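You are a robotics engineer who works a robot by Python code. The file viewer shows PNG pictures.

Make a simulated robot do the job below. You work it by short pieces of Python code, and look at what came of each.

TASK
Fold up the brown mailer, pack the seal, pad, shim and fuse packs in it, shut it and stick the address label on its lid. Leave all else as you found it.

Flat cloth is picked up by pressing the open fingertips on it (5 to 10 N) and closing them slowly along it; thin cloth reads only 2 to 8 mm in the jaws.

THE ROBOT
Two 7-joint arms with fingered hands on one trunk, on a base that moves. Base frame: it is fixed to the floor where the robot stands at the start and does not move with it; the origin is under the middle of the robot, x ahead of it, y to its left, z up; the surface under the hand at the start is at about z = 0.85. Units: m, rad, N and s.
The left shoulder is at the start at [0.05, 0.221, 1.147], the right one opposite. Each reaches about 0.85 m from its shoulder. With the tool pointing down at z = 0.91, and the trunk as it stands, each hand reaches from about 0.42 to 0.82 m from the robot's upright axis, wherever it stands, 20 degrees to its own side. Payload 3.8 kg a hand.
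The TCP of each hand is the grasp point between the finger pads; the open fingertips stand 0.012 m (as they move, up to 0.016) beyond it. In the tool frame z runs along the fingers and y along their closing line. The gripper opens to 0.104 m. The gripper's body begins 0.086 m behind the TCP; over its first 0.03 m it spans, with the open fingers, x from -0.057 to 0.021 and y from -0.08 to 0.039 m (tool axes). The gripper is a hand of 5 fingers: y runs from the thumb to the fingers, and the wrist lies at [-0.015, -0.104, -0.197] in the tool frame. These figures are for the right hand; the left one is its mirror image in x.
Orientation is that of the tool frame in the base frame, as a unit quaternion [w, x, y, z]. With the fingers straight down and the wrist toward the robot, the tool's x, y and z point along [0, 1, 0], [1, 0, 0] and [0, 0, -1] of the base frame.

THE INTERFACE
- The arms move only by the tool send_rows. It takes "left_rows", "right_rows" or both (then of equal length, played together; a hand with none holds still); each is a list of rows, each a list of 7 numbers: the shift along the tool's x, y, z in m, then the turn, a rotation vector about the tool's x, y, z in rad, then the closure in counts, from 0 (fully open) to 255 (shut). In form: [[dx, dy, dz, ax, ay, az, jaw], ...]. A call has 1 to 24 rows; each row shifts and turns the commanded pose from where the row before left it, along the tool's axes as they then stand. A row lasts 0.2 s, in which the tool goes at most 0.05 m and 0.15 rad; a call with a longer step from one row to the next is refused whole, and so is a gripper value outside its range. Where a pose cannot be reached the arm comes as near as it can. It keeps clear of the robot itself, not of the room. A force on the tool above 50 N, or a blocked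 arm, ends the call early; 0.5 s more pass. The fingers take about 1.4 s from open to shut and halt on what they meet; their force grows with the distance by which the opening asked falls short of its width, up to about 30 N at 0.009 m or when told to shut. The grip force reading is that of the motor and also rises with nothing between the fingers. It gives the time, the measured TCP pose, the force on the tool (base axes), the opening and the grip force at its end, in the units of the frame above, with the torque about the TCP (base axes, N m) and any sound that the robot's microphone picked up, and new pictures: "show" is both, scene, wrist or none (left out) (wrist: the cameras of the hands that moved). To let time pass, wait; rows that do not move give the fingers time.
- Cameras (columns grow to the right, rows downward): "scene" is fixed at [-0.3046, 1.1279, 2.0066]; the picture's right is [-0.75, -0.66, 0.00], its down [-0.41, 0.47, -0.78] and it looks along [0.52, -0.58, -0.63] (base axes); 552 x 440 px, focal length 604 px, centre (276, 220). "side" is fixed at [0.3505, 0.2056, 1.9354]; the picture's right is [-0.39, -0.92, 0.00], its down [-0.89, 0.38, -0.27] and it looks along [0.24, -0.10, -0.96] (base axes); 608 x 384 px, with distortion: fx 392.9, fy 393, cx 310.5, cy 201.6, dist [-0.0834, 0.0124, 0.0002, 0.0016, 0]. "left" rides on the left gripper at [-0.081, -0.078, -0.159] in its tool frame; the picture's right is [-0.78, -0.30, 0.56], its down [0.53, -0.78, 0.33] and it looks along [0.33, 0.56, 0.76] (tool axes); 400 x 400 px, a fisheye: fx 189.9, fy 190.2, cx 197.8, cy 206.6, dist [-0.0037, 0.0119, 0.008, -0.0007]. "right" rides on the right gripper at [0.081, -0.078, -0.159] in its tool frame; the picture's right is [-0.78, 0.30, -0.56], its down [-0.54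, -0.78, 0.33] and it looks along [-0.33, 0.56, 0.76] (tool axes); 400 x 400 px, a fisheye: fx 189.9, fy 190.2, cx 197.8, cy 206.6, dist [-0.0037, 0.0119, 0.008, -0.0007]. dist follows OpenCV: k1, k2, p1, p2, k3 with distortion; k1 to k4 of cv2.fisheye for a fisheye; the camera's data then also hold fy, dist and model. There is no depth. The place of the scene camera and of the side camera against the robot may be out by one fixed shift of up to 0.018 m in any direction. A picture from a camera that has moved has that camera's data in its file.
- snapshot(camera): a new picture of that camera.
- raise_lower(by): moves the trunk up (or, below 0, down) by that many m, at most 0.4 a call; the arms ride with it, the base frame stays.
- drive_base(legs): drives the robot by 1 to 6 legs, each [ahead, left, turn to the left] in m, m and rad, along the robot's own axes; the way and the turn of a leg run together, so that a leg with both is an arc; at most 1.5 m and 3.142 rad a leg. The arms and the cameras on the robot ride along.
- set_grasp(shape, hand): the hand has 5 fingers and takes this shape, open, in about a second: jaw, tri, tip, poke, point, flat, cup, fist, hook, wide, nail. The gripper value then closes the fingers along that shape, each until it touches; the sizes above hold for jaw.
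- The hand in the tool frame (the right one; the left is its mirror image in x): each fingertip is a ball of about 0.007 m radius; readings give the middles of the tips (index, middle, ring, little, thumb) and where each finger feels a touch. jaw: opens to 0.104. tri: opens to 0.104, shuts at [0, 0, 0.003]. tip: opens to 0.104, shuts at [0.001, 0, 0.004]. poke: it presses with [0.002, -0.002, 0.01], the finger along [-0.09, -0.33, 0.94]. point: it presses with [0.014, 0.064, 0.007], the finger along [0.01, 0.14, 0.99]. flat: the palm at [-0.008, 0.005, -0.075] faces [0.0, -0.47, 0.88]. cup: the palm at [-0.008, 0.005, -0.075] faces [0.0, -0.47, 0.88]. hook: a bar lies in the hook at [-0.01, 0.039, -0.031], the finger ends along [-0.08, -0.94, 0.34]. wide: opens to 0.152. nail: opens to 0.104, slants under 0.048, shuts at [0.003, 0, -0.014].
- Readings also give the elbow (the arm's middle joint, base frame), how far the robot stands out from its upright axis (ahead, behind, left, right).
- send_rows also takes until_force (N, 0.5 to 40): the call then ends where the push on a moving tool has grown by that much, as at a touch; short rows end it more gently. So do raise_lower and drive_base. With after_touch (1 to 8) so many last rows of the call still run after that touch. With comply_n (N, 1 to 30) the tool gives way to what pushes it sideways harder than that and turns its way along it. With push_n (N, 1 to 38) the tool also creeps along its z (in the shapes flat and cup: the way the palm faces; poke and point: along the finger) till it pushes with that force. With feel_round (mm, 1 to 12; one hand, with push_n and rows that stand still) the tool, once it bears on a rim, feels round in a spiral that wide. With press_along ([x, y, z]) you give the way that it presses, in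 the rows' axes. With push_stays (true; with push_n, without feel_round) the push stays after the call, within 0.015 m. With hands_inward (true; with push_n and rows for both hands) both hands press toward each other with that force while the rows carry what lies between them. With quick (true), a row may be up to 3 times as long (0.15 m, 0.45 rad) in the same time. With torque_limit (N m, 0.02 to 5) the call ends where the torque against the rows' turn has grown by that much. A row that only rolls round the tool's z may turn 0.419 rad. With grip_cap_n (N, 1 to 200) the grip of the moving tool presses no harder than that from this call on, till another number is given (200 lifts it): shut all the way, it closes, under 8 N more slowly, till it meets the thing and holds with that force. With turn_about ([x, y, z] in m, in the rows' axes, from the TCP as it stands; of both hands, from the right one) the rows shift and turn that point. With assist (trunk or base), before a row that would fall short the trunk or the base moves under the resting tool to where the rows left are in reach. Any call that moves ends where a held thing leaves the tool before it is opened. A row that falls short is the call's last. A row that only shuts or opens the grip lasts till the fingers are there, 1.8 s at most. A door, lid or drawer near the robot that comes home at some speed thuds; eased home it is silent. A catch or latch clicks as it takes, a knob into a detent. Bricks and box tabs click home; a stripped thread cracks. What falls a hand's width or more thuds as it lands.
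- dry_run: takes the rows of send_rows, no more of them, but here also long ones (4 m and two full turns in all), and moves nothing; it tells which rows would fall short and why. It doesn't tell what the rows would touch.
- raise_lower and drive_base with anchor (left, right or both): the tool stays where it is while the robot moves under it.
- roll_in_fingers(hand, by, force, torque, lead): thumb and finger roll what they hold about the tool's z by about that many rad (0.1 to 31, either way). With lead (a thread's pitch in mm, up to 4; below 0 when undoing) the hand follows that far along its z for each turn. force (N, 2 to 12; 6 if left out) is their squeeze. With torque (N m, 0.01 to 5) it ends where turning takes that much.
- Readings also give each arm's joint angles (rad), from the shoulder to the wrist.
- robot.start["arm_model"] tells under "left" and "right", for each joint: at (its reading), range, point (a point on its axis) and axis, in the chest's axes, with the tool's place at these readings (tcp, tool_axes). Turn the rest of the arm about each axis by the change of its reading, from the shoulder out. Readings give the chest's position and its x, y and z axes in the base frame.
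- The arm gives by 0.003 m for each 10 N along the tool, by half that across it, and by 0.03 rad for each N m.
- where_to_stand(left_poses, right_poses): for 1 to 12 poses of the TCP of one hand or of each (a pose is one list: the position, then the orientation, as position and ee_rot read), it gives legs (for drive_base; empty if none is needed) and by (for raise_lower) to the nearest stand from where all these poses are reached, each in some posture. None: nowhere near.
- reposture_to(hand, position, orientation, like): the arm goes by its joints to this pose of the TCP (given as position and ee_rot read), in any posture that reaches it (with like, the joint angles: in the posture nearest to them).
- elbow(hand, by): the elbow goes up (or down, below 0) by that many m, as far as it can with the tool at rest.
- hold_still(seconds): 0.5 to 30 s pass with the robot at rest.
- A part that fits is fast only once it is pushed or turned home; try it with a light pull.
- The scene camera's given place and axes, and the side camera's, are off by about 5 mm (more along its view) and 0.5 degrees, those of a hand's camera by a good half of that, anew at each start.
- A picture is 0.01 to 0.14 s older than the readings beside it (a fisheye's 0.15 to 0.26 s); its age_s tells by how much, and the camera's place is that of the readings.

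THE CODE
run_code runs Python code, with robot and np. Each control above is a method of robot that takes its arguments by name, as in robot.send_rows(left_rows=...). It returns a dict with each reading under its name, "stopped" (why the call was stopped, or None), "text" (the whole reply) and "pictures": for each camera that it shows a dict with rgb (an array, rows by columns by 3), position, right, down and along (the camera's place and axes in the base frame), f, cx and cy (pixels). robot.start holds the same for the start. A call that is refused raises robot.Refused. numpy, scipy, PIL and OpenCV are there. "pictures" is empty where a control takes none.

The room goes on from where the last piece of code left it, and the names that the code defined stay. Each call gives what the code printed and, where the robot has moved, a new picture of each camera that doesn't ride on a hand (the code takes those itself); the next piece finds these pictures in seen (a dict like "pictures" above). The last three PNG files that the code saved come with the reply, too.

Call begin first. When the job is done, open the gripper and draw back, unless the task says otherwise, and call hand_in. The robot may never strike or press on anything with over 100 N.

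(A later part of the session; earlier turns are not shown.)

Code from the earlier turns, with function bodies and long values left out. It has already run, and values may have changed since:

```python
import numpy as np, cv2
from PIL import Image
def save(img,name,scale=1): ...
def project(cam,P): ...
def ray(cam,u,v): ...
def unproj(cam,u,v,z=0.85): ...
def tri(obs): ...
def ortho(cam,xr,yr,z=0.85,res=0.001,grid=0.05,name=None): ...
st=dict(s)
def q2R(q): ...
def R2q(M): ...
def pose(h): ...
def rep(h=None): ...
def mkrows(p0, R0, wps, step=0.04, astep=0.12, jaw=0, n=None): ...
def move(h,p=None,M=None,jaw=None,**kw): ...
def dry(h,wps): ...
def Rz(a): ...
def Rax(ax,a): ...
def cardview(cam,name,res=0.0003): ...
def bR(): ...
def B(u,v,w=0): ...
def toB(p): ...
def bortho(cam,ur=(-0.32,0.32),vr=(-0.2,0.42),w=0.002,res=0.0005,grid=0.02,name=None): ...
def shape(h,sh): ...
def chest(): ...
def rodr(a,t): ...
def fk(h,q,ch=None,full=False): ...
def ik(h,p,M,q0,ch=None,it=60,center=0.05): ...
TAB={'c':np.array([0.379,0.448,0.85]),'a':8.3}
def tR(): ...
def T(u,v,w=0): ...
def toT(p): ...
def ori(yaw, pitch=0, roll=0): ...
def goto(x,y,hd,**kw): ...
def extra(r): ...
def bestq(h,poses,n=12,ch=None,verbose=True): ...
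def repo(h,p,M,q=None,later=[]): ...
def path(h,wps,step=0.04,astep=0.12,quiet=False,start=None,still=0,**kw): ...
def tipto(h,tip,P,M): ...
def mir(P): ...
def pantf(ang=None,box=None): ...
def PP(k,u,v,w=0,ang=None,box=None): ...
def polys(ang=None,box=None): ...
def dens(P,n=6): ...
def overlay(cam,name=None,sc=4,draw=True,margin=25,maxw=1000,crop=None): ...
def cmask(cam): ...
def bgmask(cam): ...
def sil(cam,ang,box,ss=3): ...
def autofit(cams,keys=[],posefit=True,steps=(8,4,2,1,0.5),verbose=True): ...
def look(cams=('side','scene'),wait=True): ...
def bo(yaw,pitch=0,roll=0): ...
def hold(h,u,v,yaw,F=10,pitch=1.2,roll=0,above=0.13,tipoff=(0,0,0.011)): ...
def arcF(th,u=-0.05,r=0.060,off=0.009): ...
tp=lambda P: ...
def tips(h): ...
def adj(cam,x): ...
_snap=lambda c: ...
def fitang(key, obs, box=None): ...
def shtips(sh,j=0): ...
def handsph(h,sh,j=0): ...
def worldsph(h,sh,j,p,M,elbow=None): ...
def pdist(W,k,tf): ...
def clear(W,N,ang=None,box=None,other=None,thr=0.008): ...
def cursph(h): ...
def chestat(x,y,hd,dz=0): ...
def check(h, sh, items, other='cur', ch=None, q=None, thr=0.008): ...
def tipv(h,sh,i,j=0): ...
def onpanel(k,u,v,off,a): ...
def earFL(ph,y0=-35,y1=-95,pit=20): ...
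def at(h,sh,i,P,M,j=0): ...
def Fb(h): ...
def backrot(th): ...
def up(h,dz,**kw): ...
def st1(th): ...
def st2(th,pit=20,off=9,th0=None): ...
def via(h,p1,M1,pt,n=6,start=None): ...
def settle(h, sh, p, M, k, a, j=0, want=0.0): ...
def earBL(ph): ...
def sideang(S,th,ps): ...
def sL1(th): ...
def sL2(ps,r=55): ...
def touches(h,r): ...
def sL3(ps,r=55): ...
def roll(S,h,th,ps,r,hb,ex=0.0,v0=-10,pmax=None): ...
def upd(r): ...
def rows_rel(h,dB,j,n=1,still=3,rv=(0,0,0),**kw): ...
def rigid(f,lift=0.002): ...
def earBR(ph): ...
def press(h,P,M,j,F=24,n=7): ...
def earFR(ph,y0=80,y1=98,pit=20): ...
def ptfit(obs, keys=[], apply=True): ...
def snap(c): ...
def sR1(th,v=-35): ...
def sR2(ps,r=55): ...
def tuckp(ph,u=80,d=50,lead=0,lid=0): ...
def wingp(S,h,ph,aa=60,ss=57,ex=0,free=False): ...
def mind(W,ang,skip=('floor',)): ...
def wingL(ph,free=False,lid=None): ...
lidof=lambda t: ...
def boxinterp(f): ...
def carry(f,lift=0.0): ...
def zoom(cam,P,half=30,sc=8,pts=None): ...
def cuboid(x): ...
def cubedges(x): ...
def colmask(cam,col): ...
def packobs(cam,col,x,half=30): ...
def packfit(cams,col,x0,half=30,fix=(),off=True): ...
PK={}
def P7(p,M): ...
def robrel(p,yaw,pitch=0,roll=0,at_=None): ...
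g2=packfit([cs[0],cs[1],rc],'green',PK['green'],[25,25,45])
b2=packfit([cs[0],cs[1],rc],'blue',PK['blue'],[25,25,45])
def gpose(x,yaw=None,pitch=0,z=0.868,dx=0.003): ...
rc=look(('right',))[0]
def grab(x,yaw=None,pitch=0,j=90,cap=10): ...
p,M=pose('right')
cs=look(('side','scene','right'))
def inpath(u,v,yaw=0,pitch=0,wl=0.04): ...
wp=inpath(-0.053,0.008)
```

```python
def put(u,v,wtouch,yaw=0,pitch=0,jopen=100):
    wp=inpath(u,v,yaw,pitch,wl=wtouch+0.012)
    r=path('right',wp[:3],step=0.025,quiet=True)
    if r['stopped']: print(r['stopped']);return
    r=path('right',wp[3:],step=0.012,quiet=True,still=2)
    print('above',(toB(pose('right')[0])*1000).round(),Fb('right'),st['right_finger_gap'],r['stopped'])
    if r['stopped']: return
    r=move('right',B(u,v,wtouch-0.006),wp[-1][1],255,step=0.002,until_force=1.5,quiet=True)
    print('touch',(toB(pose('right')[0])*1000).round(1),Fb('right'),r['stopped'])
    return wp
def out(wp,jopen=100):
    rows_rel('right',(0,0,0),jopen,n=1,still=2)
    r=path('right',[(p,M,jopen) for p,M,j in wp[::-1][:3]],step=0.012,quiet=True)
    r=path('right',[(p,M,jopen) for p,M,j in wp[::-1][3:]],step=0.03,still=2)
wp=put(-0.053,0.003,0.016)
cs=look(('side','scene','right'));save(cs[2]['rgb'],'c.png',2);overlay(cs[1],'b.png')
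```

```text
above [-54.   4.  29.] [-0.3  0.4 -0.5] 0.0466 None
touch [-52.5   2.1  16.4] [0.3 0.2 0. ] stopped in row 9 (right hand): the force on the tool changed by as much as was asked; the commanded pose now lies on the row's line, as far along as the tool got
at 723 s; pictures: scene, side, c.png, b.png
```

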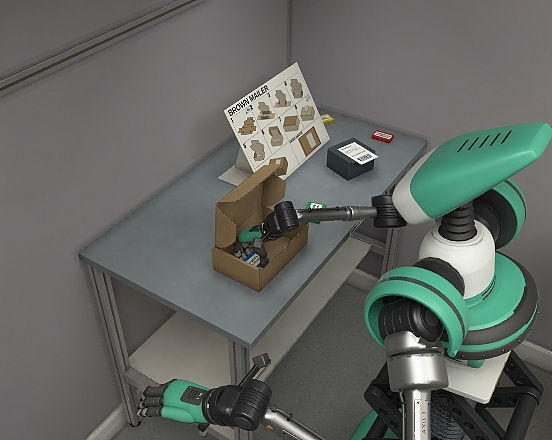

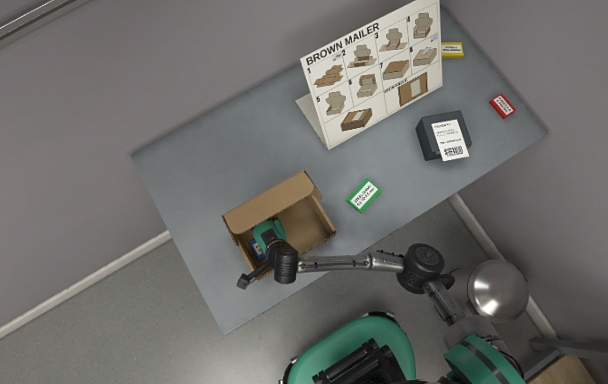

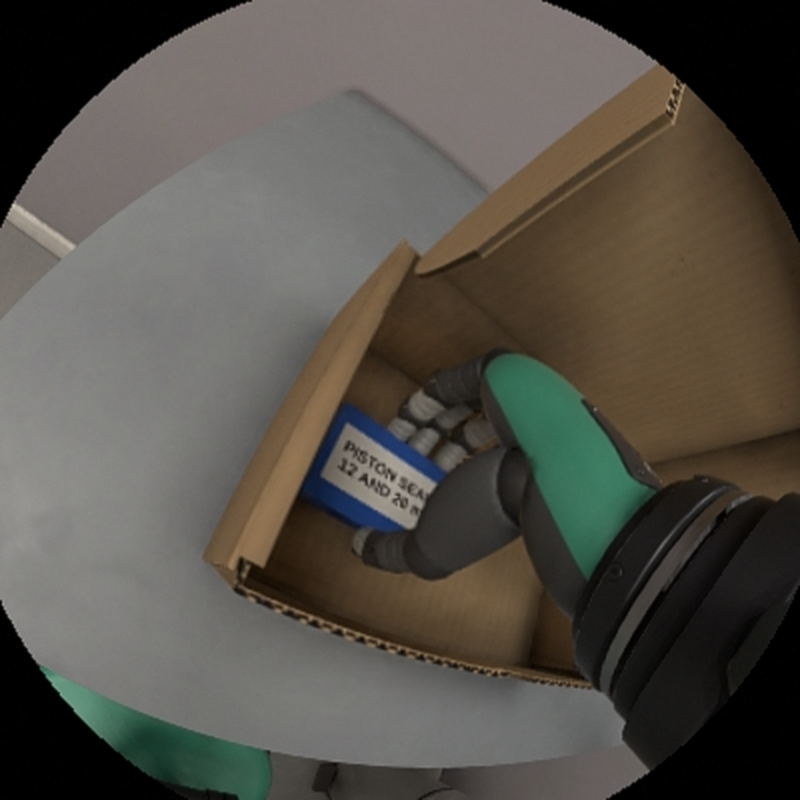

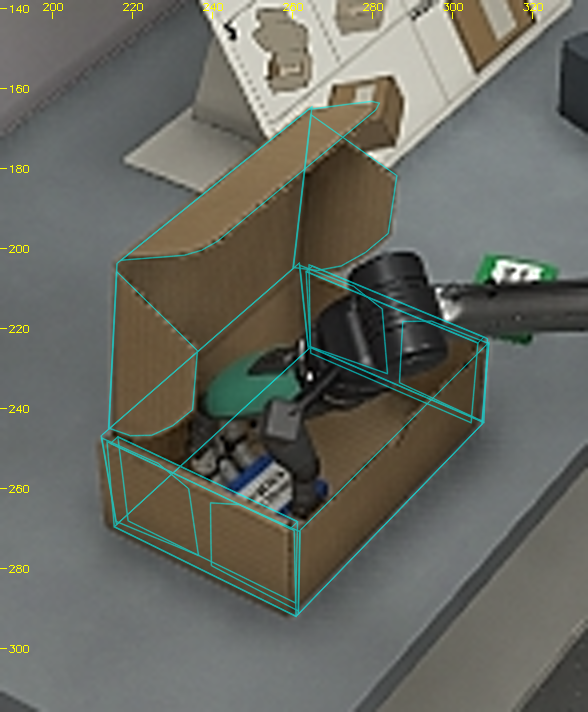

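```python
out(wp)
r=path('right',[(np.array([0.49,-0.2,1.02]),ori(0),70),(np.array([0.49,-0.37,1.03]),ori(-15),70)],step=0.04)
print(st['right_elbow'],st['stands out'])
r=goto(0.10,0.03,8.3)
r=goto(0.19,0.02,8.3)
rep('right');print(st['right_elbow'])
cs=look(('side','scene','right'));save(cs[2]['rgb'],'c.png',2.5)
```

```text
100 F [0.1 0.1 0. ] gap 0.0642 0.1 tcp [-53.   2.  16.] [] None
  > right joints allow a turn about the tool's z of: [2.094, -3.84]
right p [ 0.4959 -0.0157  0.9727] z [-0. -0. -1.] y [ 0.99  0.13 -0.  ] F [0.7, -0.5, -0.3] gap 0.0642 gf 0.1
  > right joints allow a turn about the tool's z of: [2.967, -1.745]
right p [ 0.4899 -0.3739  1.028 ] z [-0.  0. -1.] y [ 0.97 -0.26 -0.  ] F [-0.4, 0.4, -0.5] gap 0.0765 gf 0.0
[0.0571, -0.3447, 1.228] [0.473, 0.379, 0.617, 0.65]
[0.0955, 0.0327, 0.141] None
[0.1922, 0.019, 0.143] None
right p [ 0.6768 -0.5     1.0294] z [-0.  0. -1.] y [ 0.96 -0.26 -0.  ] F [-0.9, 0.3, 0.3] gap 0.0765 gf 0.0
[0.2423, -0.4667, 1.2274]
at 743 s; pictures: scene, side, c.png
```

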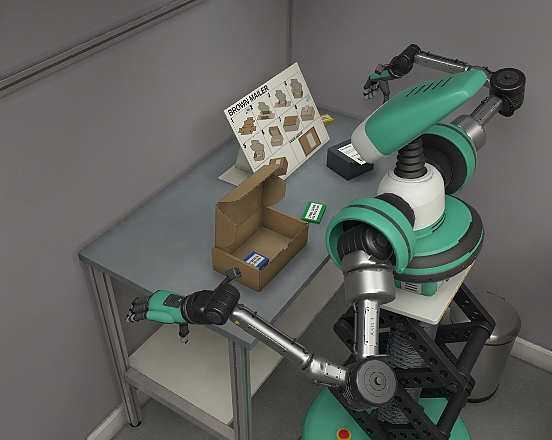

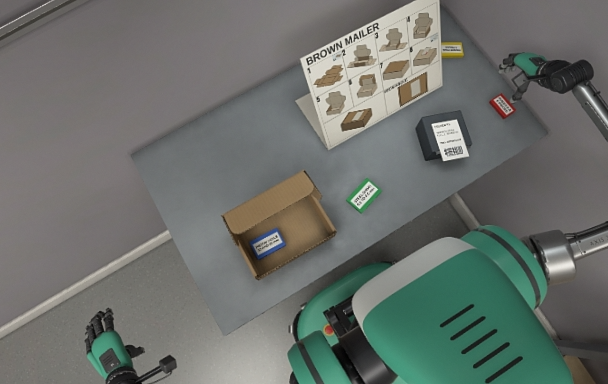

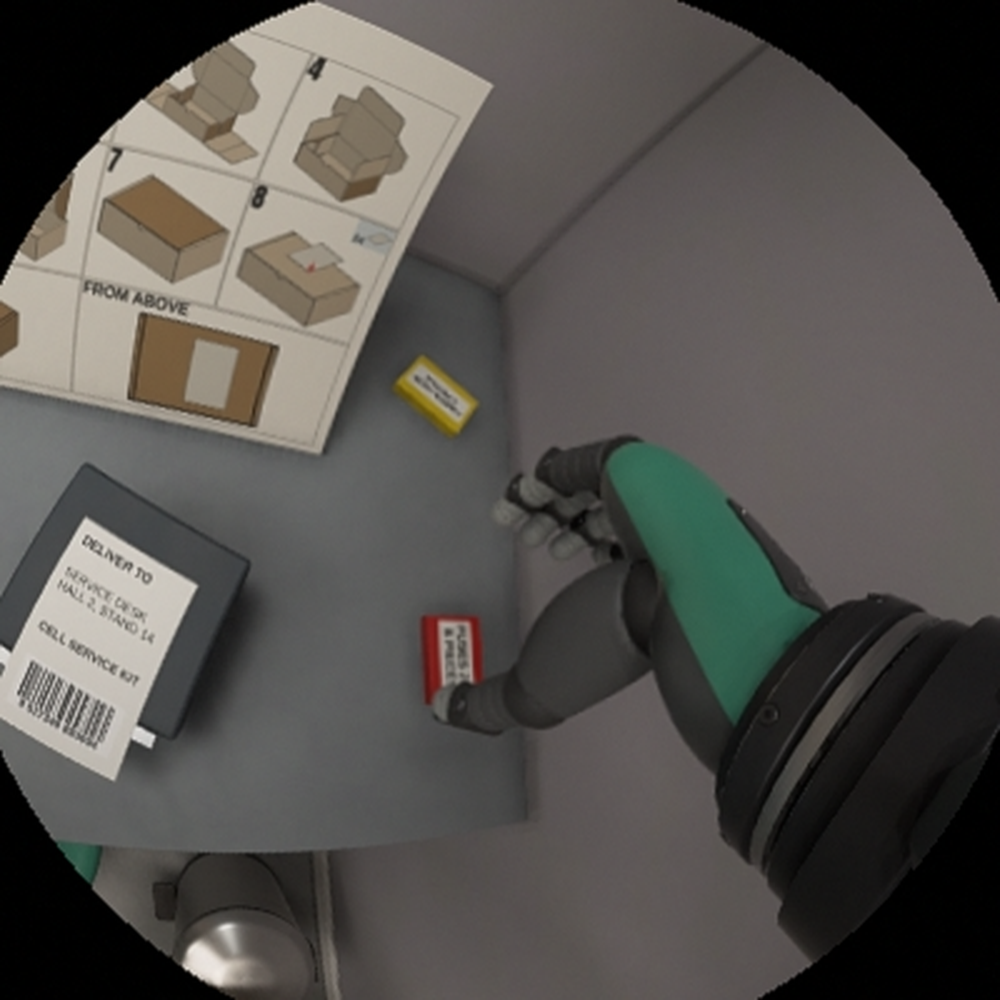

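```python
rcL1=cs[2]
def quadd(W,Q):
    o=Q[0];e1=Q[1]-Q[0];L1=np.linalg.norm(e1);e1/=L1;e2=Q[3]-Q[0];e2-=e1*(e2@e1);L2=np.linalg.norm(e2);e2/=L2;n=np.cross(e1,e2)
    P=W[:,:3]-o;a,b,c=P@e1,P@e2,P@n
    return np.sqrt(np.maximum(np.maximum(-a,a-L1),0)**2+np.maximum(np.maximum(-b,b-L2),0)**2+c**2)-W[:,3]
CARD=np.array([[0.754,-0.024,0.85],[0.815,-0.446,0.85],[0.957,-0.416,1.114],[0.902,-0.003,1.113]])
def clear2(h,p,M,j,ch=None,sh='jaw',q=None):
    q,e,mg,el=ik(h,np.array(p),M,np.array(st[h+'_joint angles']) if q is None else q,ch,center=0.02)
    W,N=worldsph(h,sh,j,np.array(p),M,el);d=quadd(W,CARD.copy());Q=(W[:,:3]-TAB['c'])@tR();dw=1.2-Q[:,0]-W[:,3]
    print(np.round(p,3),'ik %.3f %.2f'%(e,mg),'card',N[d.argmin()],round(d.min()*1000),'wall',N[dw.argmin()],round(dw.min()*1000))
y1=packfit([rcL1],'yellow',PK['yellow'],25)
print(project(rcL1,CARD)*2.5)
for yw,pt in [(-22,0),(-10,4),(-5,4),(0,4),(-10,8)]:
    print(yw,pt);clear2('right',[y1[0],y1[1],0.865],ori(yw,pt),90);clear2('right',[y1[0],y1[1],0.90],ori(yw,pt),90)
clear2('right',[0.84,-0.555,0.94],ori(-5,4),90)
```

```text
yellow [  0.9155  -0.5283 -21.2496   0.074    0.0436   0.0147] off [-0.1 -0.1] rms 0.40
[[-142.0356  355.6712]
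 [ 326.0476  456.4349]
 [ 490.5149   80.0787]
 [-124.5102 -102.8119]]
-22 0
[ 0.915 -0.528  0.865] ik 0.002 0.16 card cam 15 wall f3 91
[ 0.915 -0.528  0.9  ] ik 0.000 0.28 card cam 33 wall f3 91
-10 4
[ 0.915 -0.528  0.865] ik 0.000 0.29 card cam 42 wall f3 97
[ 0.915 -0.528  0.9  ] ik 0.000 0.40 card cam 59 wall f3 97
-5 4
[ 0.915 -0.528  0.865] ik 0.005 0.22 card cam 50 wall f3 99
[ 0.915 -0.528  0.9  ] ik 0.001 0.16 card cam 67 wall f3 99
0 4
[ 0.915 -0.528  0.865] ik 0.020 0.05 card cam 57 wall f3 102
[ 0.915 -0.528  0.9  ] ik 0.013 0.30 card th 74 wall f3 102
-10 8
[ 0.915 -0.528  0.865] ik 0.000 0.55 card cam 47 wall f3 98
[ 0.915 -0.528  0.9  ] ik 0.000 0.61 card th 63 wall f3 98
[ 0.84  -0.555  0.94 ] ik 0.000 0.92 card f0 106 wall f3 84
at 743 s; pictures: none, as the robot has not moved
```

```python
p,M=gpose(y1,-15,3,z=0.864)
wpy=[(np.array([0.78,-0.56,0.99]),ori(-12,3),90),(np.array([0.865,-0.545,0.93]),M,90)]
print(dry('right',wpy+[(p+[0,0,0.035],M,90),(p,M,90)]))
r=path('right',wpy,step=0.03,still=2);print(st['right_elbow'])
rc=look(('right',))[0];save(rc['rgb'],'c.png',2.5)
y2=packfit([rcL1,rc],'yellow',y1,[25,45])
y3=packfit([rc],'yellow',y1,45)
```

```text
every row is in reach
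right fingertips at the last pose, as now bent (base frame): [[0.963, -0.531, 0.863], [0.959, -0.548, 0.862], [0.954, -0.564, 0.866], [0.95, -0.579, 0.88], [0.874, -0.514, 0.859]]
  > right joints allow a turn about the tool's z of: [1.222, -0.349]
right p [ 0.8675 -0.5454  0.9294] z [ 0.05 -0.02 -1.  ] y [ 0.96 -0.26  0.05] F [0.2, -0.3, 0.1] gap 0.0682 gf 0.0
[0.4445, -0.423, 1.0708]
yellow [  0.9187  -0.5293 -21.4162   0.0742   0.0487   0.0102] off [-0.1  0.2 -0.1 -0.1] rms 0.41
yellow [  0.9187  -0.5291 -21.8909   0.0739   0.0483   0.0108] off [-0.1 -0. ] rms 0.41
at 751 s; pictures: scene, side, c.png
```

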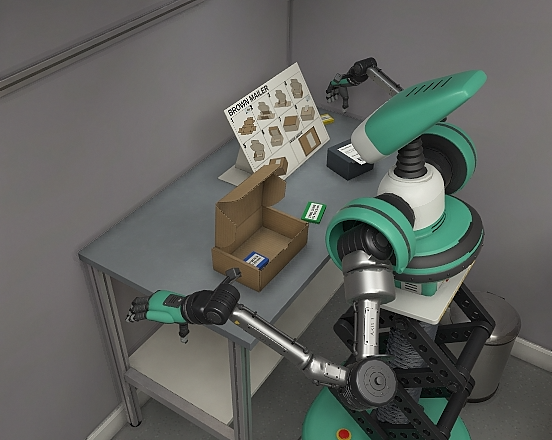

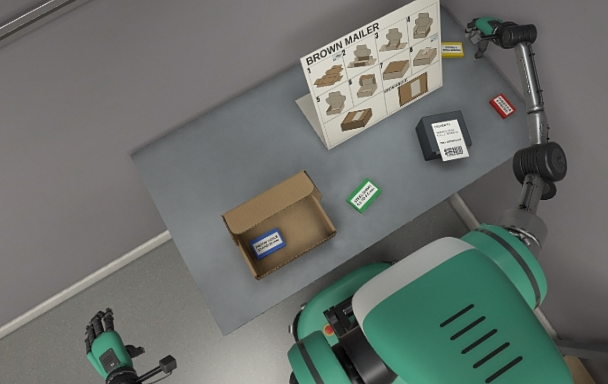

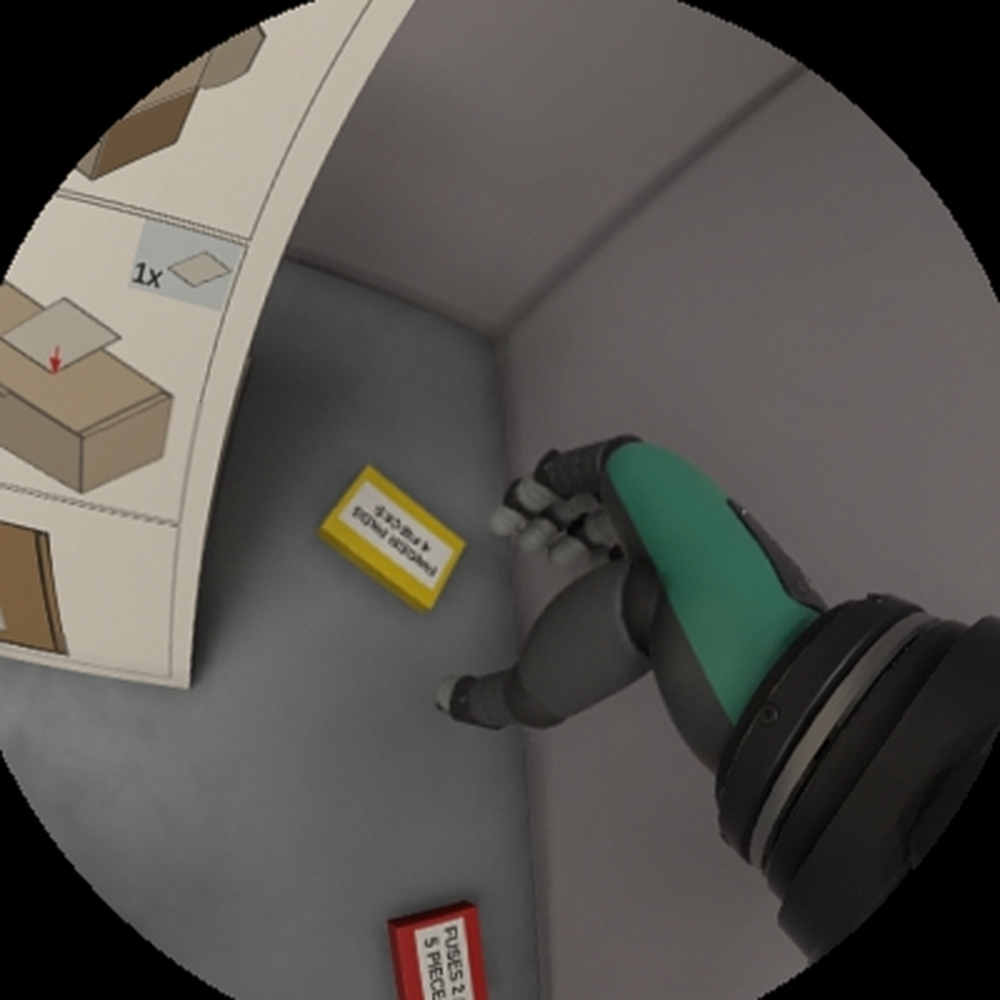

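```python
rcY=rc
yy=y2.copy();yy[0]=0.9165
p,M=gpose(yy,-16,3,z=0.864)
r=path('right',[(p+[0,0,0.04],M,80)],step=0.02,still=2)
r=path('right',[(p+[0,0,0.018],M,80)],step=0.01,still=2)
rc=look(('right',))[0]
Image.fromarray(zoom(rc,(yy[0],yy[1],0.86),80,5,cubedges(yy))).save('c.png')
```

```text
> right joints allow a turn about the tool's z of: [0.698, 0.0]
right p [ 0.9181 -0.5252  0.9032] z [ 0.05 -0.01 -1.  ] y [ 0.96 -0.27  0.05] F [0.5, 0.2, -0.1] gap 0.0717 gf 0.1
  > right joints allow a turn about the tool's z of: [0.698, 0.0]
right p [ 0.9182 -0.5276  0.8821] z [ 0.05 -0.01 -1.  ] y [ 0.96 -0.27  0.05] F [0.1, 0.7, 0.3] gap 0.0717 gf 0.1
at 757 s; pictures: scene, side, c.png
```

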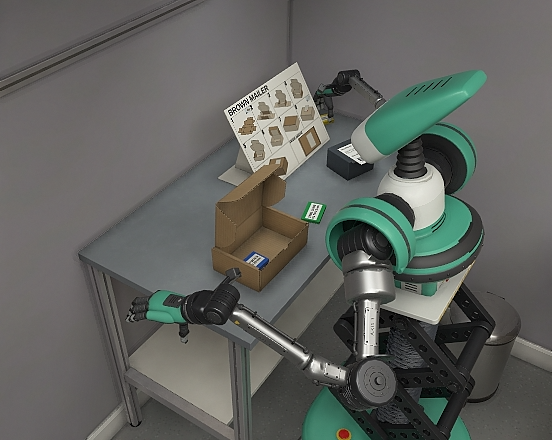

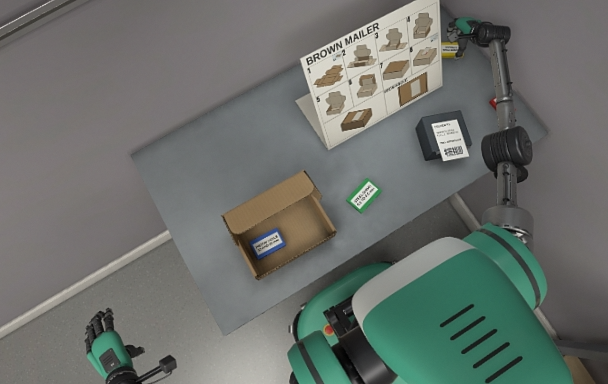

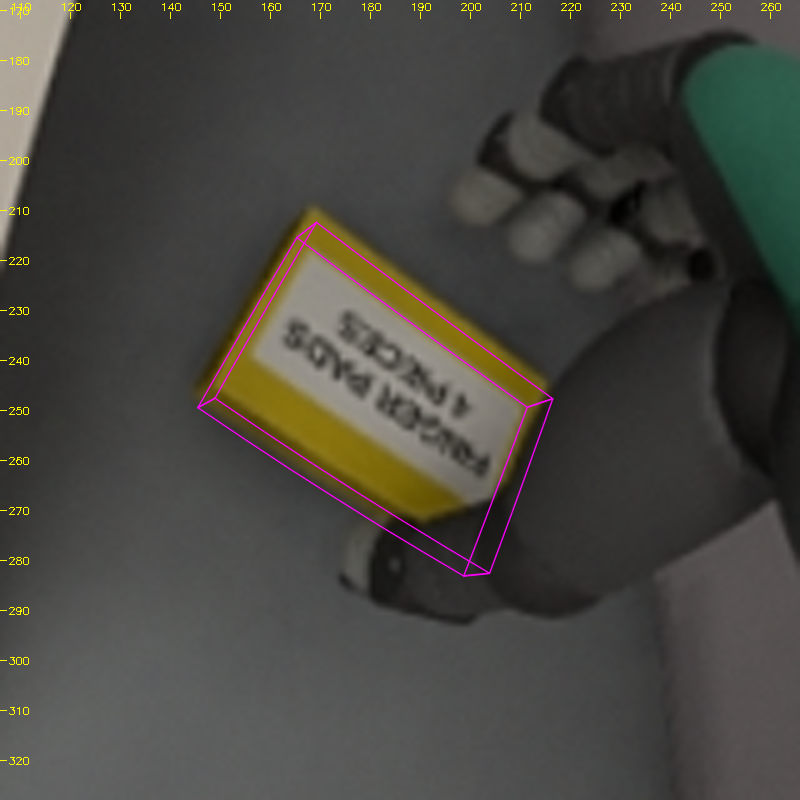

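```python
yy[0]=0.9175
z0=grab(yy,-16,3,j=85)
p,M=pose('right')
r=path('right',[(p+[-0.01,-0.005,0.03],M,255),(np.array([0.86,-0.55,0.94]),M,255),(np.array([0.76,-0.55,1.0]),ori(-10,3),255),(np.array([0.68,-0.48,1.02]),ori(0,3),255)],step=0.025,still=2)
print(st['right_elbow'])
rc=look(('right',))[0];rcL2=rc;save(rc['rgb'],'c.png',2.5)
```

```text
touch [ 0.9204 -0.526   0.8638] [-0.1, 0.8, 0.5] stopped in row 4 (right hand): the force on the tool changed by as much as was asked; the commanded pose now lies on the row's line, as far along as the tool got [0.0119 0.0111 0.0156 0.0294 0.0082]
85 F [-0.3 -0.6 -1.1] gap 0.0708 0.1 tcp [758. 256.  15.] [] None
255 F [ 0.  -0.1  0. ] gap 0.0427 9.9 tcp [758. 256.  15.] [(0, [761.0, 280.0, 11.0]), (1, [776.0, 270.0, 12.0]), (2, [791.0, 263.0, 13.0]), (4, [746.0, 230.0, 11.0])] None
[0.0115 0.0125 0.0159 0.0289 0.0106]
lifted 0.042 [-0.2, 0.7, -0.4] [[0.0055, 0.0218, 0.0041], [-0.0108, 0.0204, 0.0029], [-0.0268, 0.0181, 0.0022], None, [0.0005, -0.0295, 0.0026]] None
  > right_touch: [[0.006, 0.0226, 0.0041], [-0.0118, 0.021, 0.004], [-0.0266, 0.0192, 0.0062], -, [-0.0012, -0.029, 0.0032]]
  > right joints allow a turn about the tool's z of: [3.491, -1.571]
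right p [ 0.6771 -0.4812  1.0191] z [ 0.06 -0.   -1.  ] y [ 1.   -0.    0.06] F [0.2, 0.7, 0.1] gap 0.0418 gf 10.2
[0.2329, -0.4608, 1.2336]
at 773 s; pictures: scene, side, c.png
```

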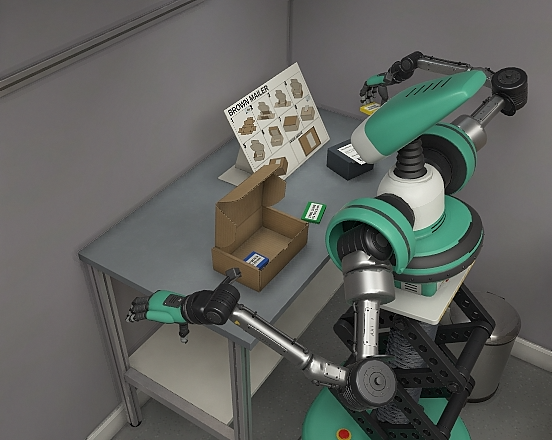

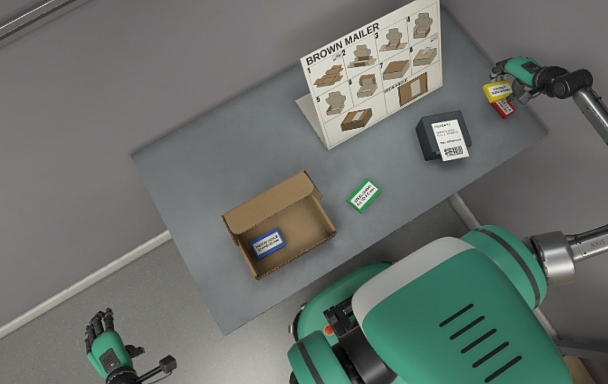

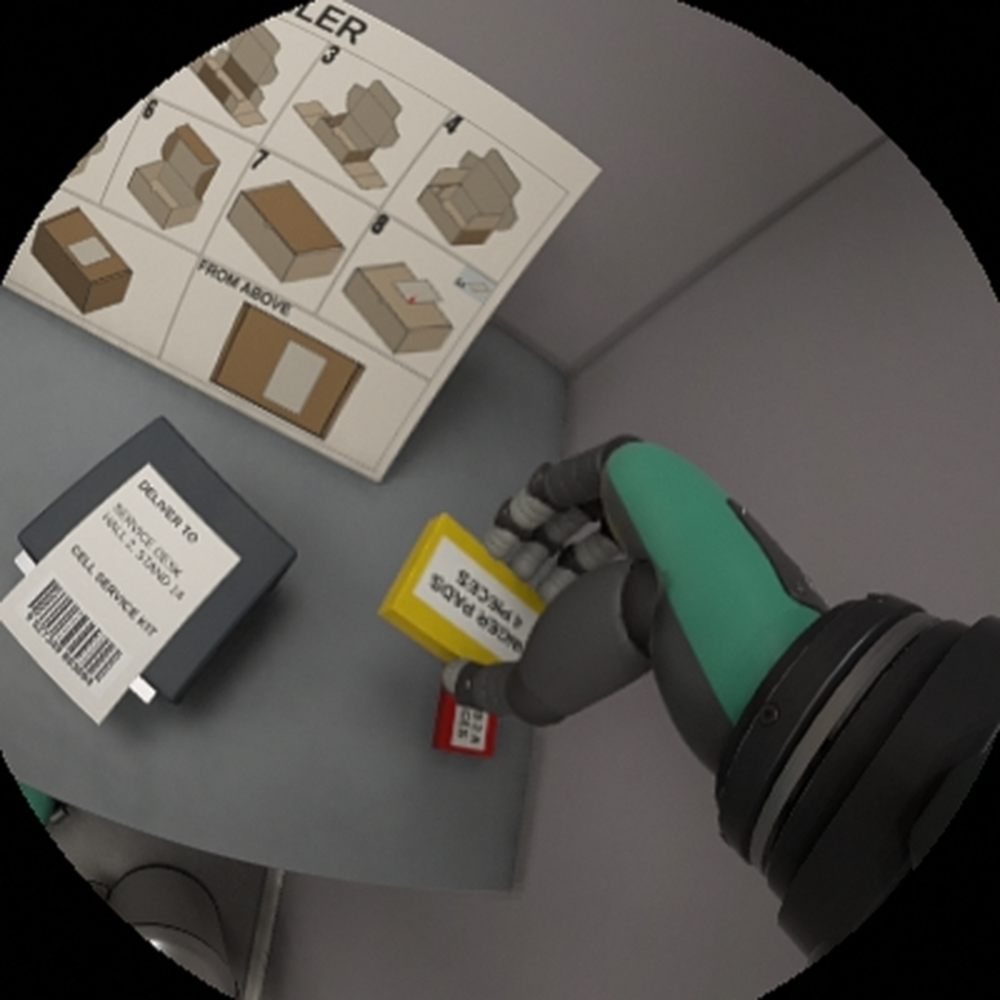

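```python
r=goto(0.0,0.14,8.3)
r=path('right',[(np.array([0.5,-0.18,1.0]),bo(5,3),255)],step=0.035,still=1);print(st['right_elbow'],st['right_joint angles'])
cs=look(('side','scene'),wait=False);autofit(cs,[])
wp=inpath(-0.053,0.003,5,3,wl=0.045)
check('right','jaw',[(str((toB(p)*1000).round()),p,M,135,{}) for p,M,j in wp+[(B(-0.053,0.003,0.032),bo(5,3),0)]],thr=0.014)
print(dry('right',wp))
```

```text
[-0.0021, 0.1426, 0.147] None
  > right_touch: [[0.0062, 0.022, 0.0046], [-0.0108, 0.0207, 0.004], [-0.0265, 0.0197, 0.0064], -, [-0.0005, -0.0289, 0.0025]]
  > right joints allow a turn about the tool's z of: [2.793, -1.92]
right p [ 0.5018 -0.1808  1.0029] z [ 0.05  0.02 -1.  ] y [0.98 0.21 0.05] F [0.5, -0.9, -1.0] gap 0.0417 gf 10.0
[0.0879, -0.3462, 1.2306] [0.73, 1.988, -0.546, 2.143, 1.662, -0.764, 0.38]
fit 5774->5773 {'c': array([0.5699, 0.1915, 0.85  ]), 'a': np.float64(7.300000000000001)} T [0.2764 0.1491] {'front': 88, 'back': 85, 'eFR': 90, 'eFL': 90, 'eBR': 90, 'eBL': 90, 'lid': 12, 'tuck': 56, 'wR': 81, 'wL': 87, 'sR': 90, 'sL': 90, 'tR': 90, 'tL': 90, 'iR': 90, 'iL': 90}
[ 200. -100.  122.] ik 0.21 []
[-33. -75. 122.] ik FAIL 0.065 []
[-53. -30. 112.] ik FAIL 0.136 []
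[-53.  -8.  85.] ik FAIL 0.165 []
[-53.   3.  55.] ik FAIL 0.190 ['lid-f1 13']
[-53.   3.  45.] ik FAIL 0.196 ['front-th 13']
[-53.   3.  32.] ik FAIL 0.204 ['front-th 9', 'back-f1 13']
every row is in reach
right fingertips at the last pose, as now bent (base frame): [[0.589, 0.258, 0.887], [0.591, 0.241, 0.887], [0.59, 0.223, 0.891], [0.594, 0.209, 0.903], [0.53, 0.239, 0.885]]
at 782 s; pictures: scene, side
```

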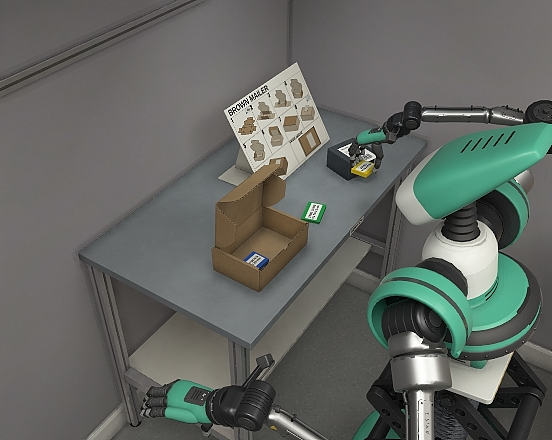

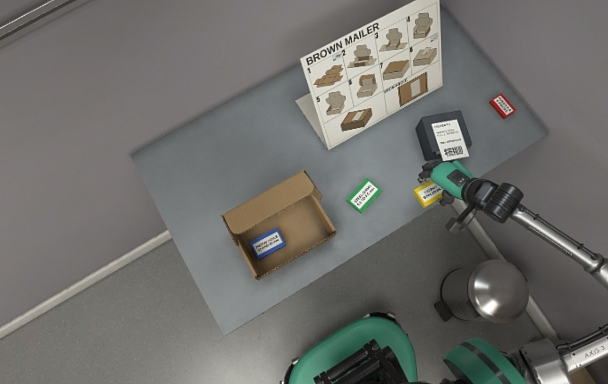

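```python
r=upd(robot.elbow(hand='right',by=-0.15));print(st['right_elbow'],st['right_joint angles'],st['right_finger_gap'])
check('right','jaw',[(str((toB(p)*1000).round()),p,M,135,{}) for p,M,j in wp],thr=0.014)
d=dry('right',wp)
wp=put(-0.053,0.005,0.032,yaw=5,pitch=3)
cs=look(('side','scene','right'));save(cs[2]['rgb'],'c.png',2)
```

```text
[0.1174, -0.3614, 1.0819] [2.73, 1.806, -2.248, 2.145, 1.333, -1.274, 0.342] 0.041
[ 200. -100.  122.] ik 0.20 []
[-33. -75. 122.] ik 0.53 []
[-53. -30. 112.] ik 0.62 []
[-53.  -8.  85.] ik 0.66 []
[-53.   3.  55.] ik 0.69 ['lid-f1 13']
[-53.   3.  45.] ik 0.68 ['front-th 13']
above [-54.   2.  45.] [-0.3  0.1 -0.3] 0.0412 None
touch [-53.2   4.8  35.1] [0.5 0.3 0. ] stopped in row 7 (right hand): the force on the tool changed by as much as was asked; the commanded pose now lies on the row's line, as far along as the tool got
at 800 s; pictures: scene, side, c.png
```

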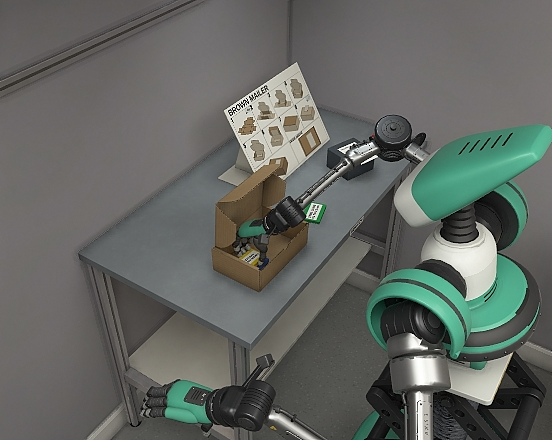

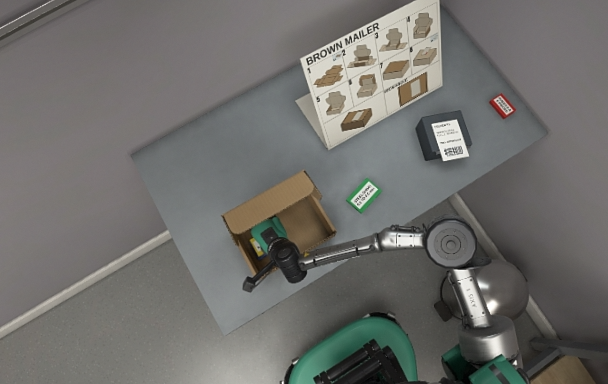

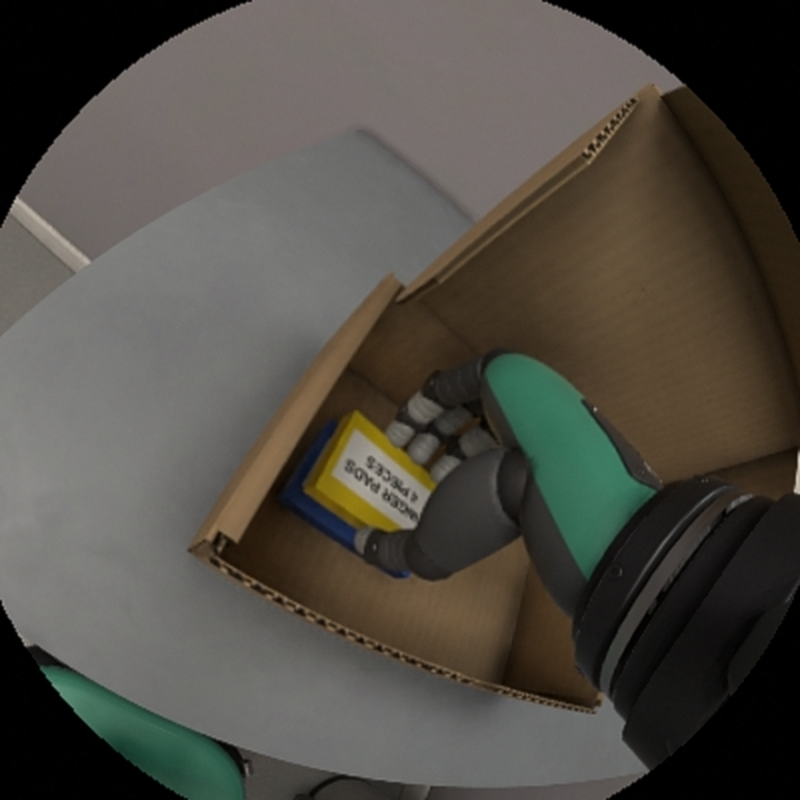

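```python
out(wp,115)
print(st['right_joint angles'],st['right_elbow'])
gg=g2.copy();gg[0]=0.586;gg[1]=-0.0605
p,M=gpose(gg)
r=path('right',[(np.array([0.56,-0.09,0.99]),M,70)],step=0.03,still=1)
qn=np.array([0.61,1.09,-0.43,1.97,1.0,-1.17,0.31])
q,e,mg,el=ik('right',np.array([0.56,-0.09,0.99]),M,qn,None,center=0.02);print(q,e,mg,el)
print(st['right_joint angles'],st['right_elbow'])
```

```text
115 F [-0.1 -0.   0.3] gap 0.0571 0.0 tcp [-53.   5.  35.] [] None
  > right joints allow a turn about the tool's z of: [2.094, -3.665]
right p [ 0.4941 -0.0192  0.9691] z [ 0.05  0.02 -1.  ] y [0.98 0.21 0.05] F [0.6, -0.8, 0.2] gap 0.0571 gf 0.0
[2.381, 1.353, -2.098, 2.32, 1.166, -1.126, 1.007] [0.2047, -0.3334, 1.1628]
  > right joints allow a turn about the tool's z of: [2.967, -2.967]
right p [ 0.559  -0.0912  0.9928] z [-0.  0. -1.] y [ 0.91  0.41 -0.  ] F [-0.6, 0.9, -1.1] gap 0.0779 gf 0.0
[ 0.9499  1.2129 -0.4761  1.9425  1.2711 -1.3508  0.2711] 2.340274234221861e-16 0.5707870422131542 [ 0.2221 -0.3223  1.0622]
[2.351, 1.368, -2.051, 1.948, 1.527, -1.025, 0.332] [0.2022, -0.3372, 1.1625]
at 812 s; pictures: scene, side
```

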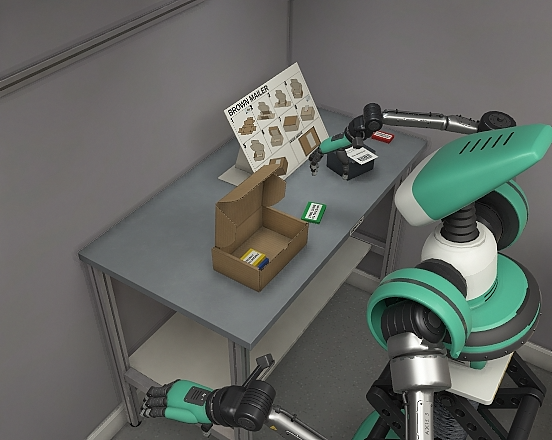

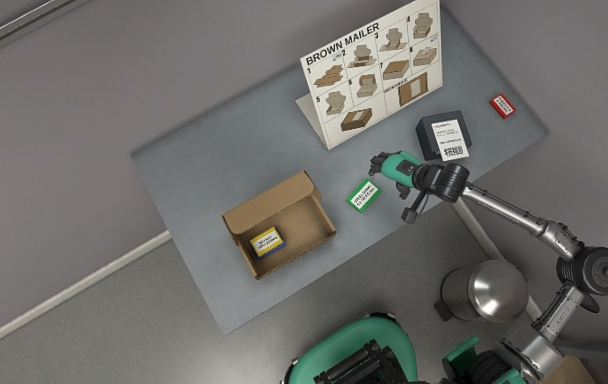

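```python
def grab(x,yaw=None,pitch=0,j=90,cap=10,back=0.0005):
    p,M=gpose(x,yaw,pitch,z=0.856)
    r=path('right',[(p+[0,0,0.011],M,j)],step=0.01,still=2,quiet=True)
    r=move('right',p,M,j,step=0.002,until_force=2.5,quiet=True);print('touch',pose('right')[0].round(4),st['right_contact_force'],r['stopped'] is not None,tips('right')[:,2])
    rows_rel('right',(0,0,back),j,n=1,still=1)
    rows_rel('right',(0,0,0),255,n=1,still=2,grip_cap_n=cap);print(tips('right')[:,2])
    p,M=pose('right')
    r=path('right',[(p+[0,0,0.016],M,255)],step=0.008,quiet=True,still=2);print('lifted',st['right_finger_gap'],st['right_contact_force'],st['right_touch'],r['stopped'])
    return p
p,M=gpose(gg)
r=path('right',[(p+[0,0,0.05],M,70)],step=0.03,still=2)
r=path('right',[(p+[0,0,0.012],M,70)],step=0.015,still=2)
z0=grab(gg,j=80,cap=14)
cs=look(('right',));save(cs[0]['rgb'],'c.png',2)
wp=inpath(0.041,0.003)
check('right','jaw',[(str((toB(p)*1000).round()),p,M,128,{}) for p,M,j in wp+[(B(0.041,0.003,0.016),bo(0),0)]],thr=0.016)
```

```text
> right joints allow a turn about the tool's z of: [2.793, -2.967]
right p [ 0.5853 -0.0557  0.9174] z [-0.  0. -1.] y [ 0.91  0.41 -0.  ] F [-0.4, -0.1, -0.4] gap 0.0779 gf 0.1
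  > right joints allow a turn about the tool's z of: [2.793, -2.967]
right p [ 0.5868 -0.0604  0.8783] z [ 0.01 -0.   -1.  ] y [0.91 0.41 0.  ] F [-0.1, -0.3, 0.8] gap 0.0779 gf 0.0
touch [ 0.5846 -0.058   0.8607] [0.2, -0.2, 1.7] True [0.0067 0.0065 0.0105 0.0234 0.0076]
80 F [0.4 0.3 1.6] gap 0.0731 0.0 tcp [249. -18.  12.] [(1, [243.0, 25.0, -0.0])] None
255 F [0.1 0.1 0.8] gap 0.0512 13.9 tcp [248. -18.  12.] [(0, [235.0, 6.0, 7.0]), (1, [251.0, 12.0, 7.0]), (2, [267.0, 15.0, 10.0]), (4, [257.0, -48.0, 8.0])] None
[0.008  0.0089 0.012  0.0241 0.0085]
lifted 0.0511 [0.2, 0.4, -0.2] [[0.0061, 0.0274, 0.0037], [-0.0113, 0.0255, 0.0038], [-0.0273, 0.0261, 0.0029], None, [-0.0001, -0.0317, 0.0027]] None
[ 200. -100.  122.] ik 0.23 []
[ 61. -75. 122.] ik 0.41 []
[ 41. -30. 112.] ik 0.60 []
[41. -8. 85.] ik 0.65 []
[41.  3. 55.] ik 0.68 ['back-f1 14', 'lid-f1 12']
[41.  3. 40.] ik 0.68 ['front-th 14', 'back-f1 12', 'lid-f1 14']
[41.  3. 16.] ik 0.70 ['floor-tip1 2', 'front-th 11', 'back-f1 10', 'tR-f3 13', 'iR-f3 13', 'TABLE-tip1 4']
at 828 s; pictures: scene, side, c.png
```

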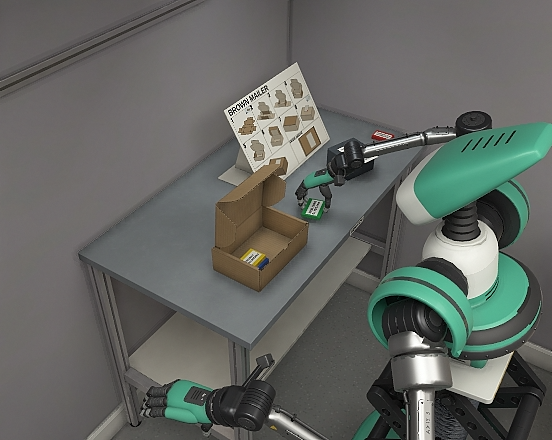

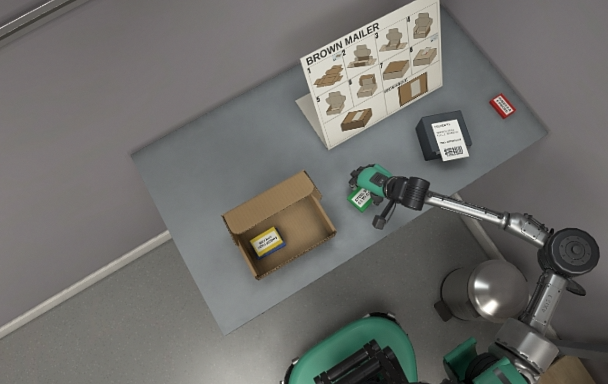

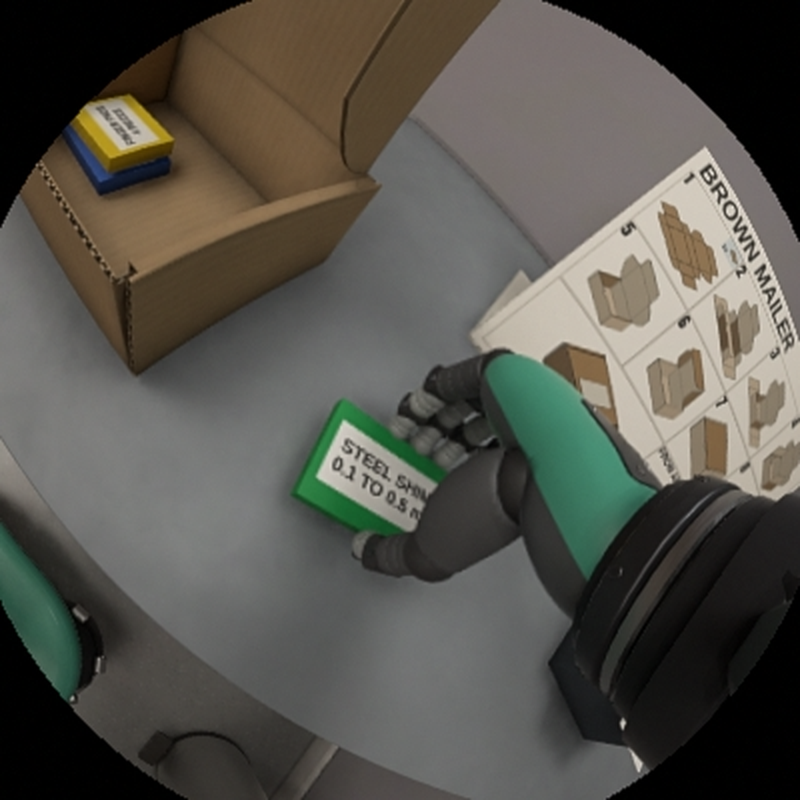

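```python
p,M=pose('right')
r=path('right',[(p+[-0.02,0,0.06],M,255),(B(0.23,-0.08,0.12),bo(5),255)],step=0.02,quiet=True)
wp=put(0.043,0.003,0.015)
cs=look(('side','scene','right'));save(cs[2]['rgb'],'c.png',2)
```

```text
above [42.  2. 27.] [-0.  -0.2 -0.5] 0.051 None
touch [43.8  3.9 15.4] [0.3 0.3 0.1] stopped in row 8 (right hand): the force on the tool changed by as much as was asked; the commanded pose now lies on the row's line, as far along as the tool got
at 843 s; pictures: scene, side, c.png
```

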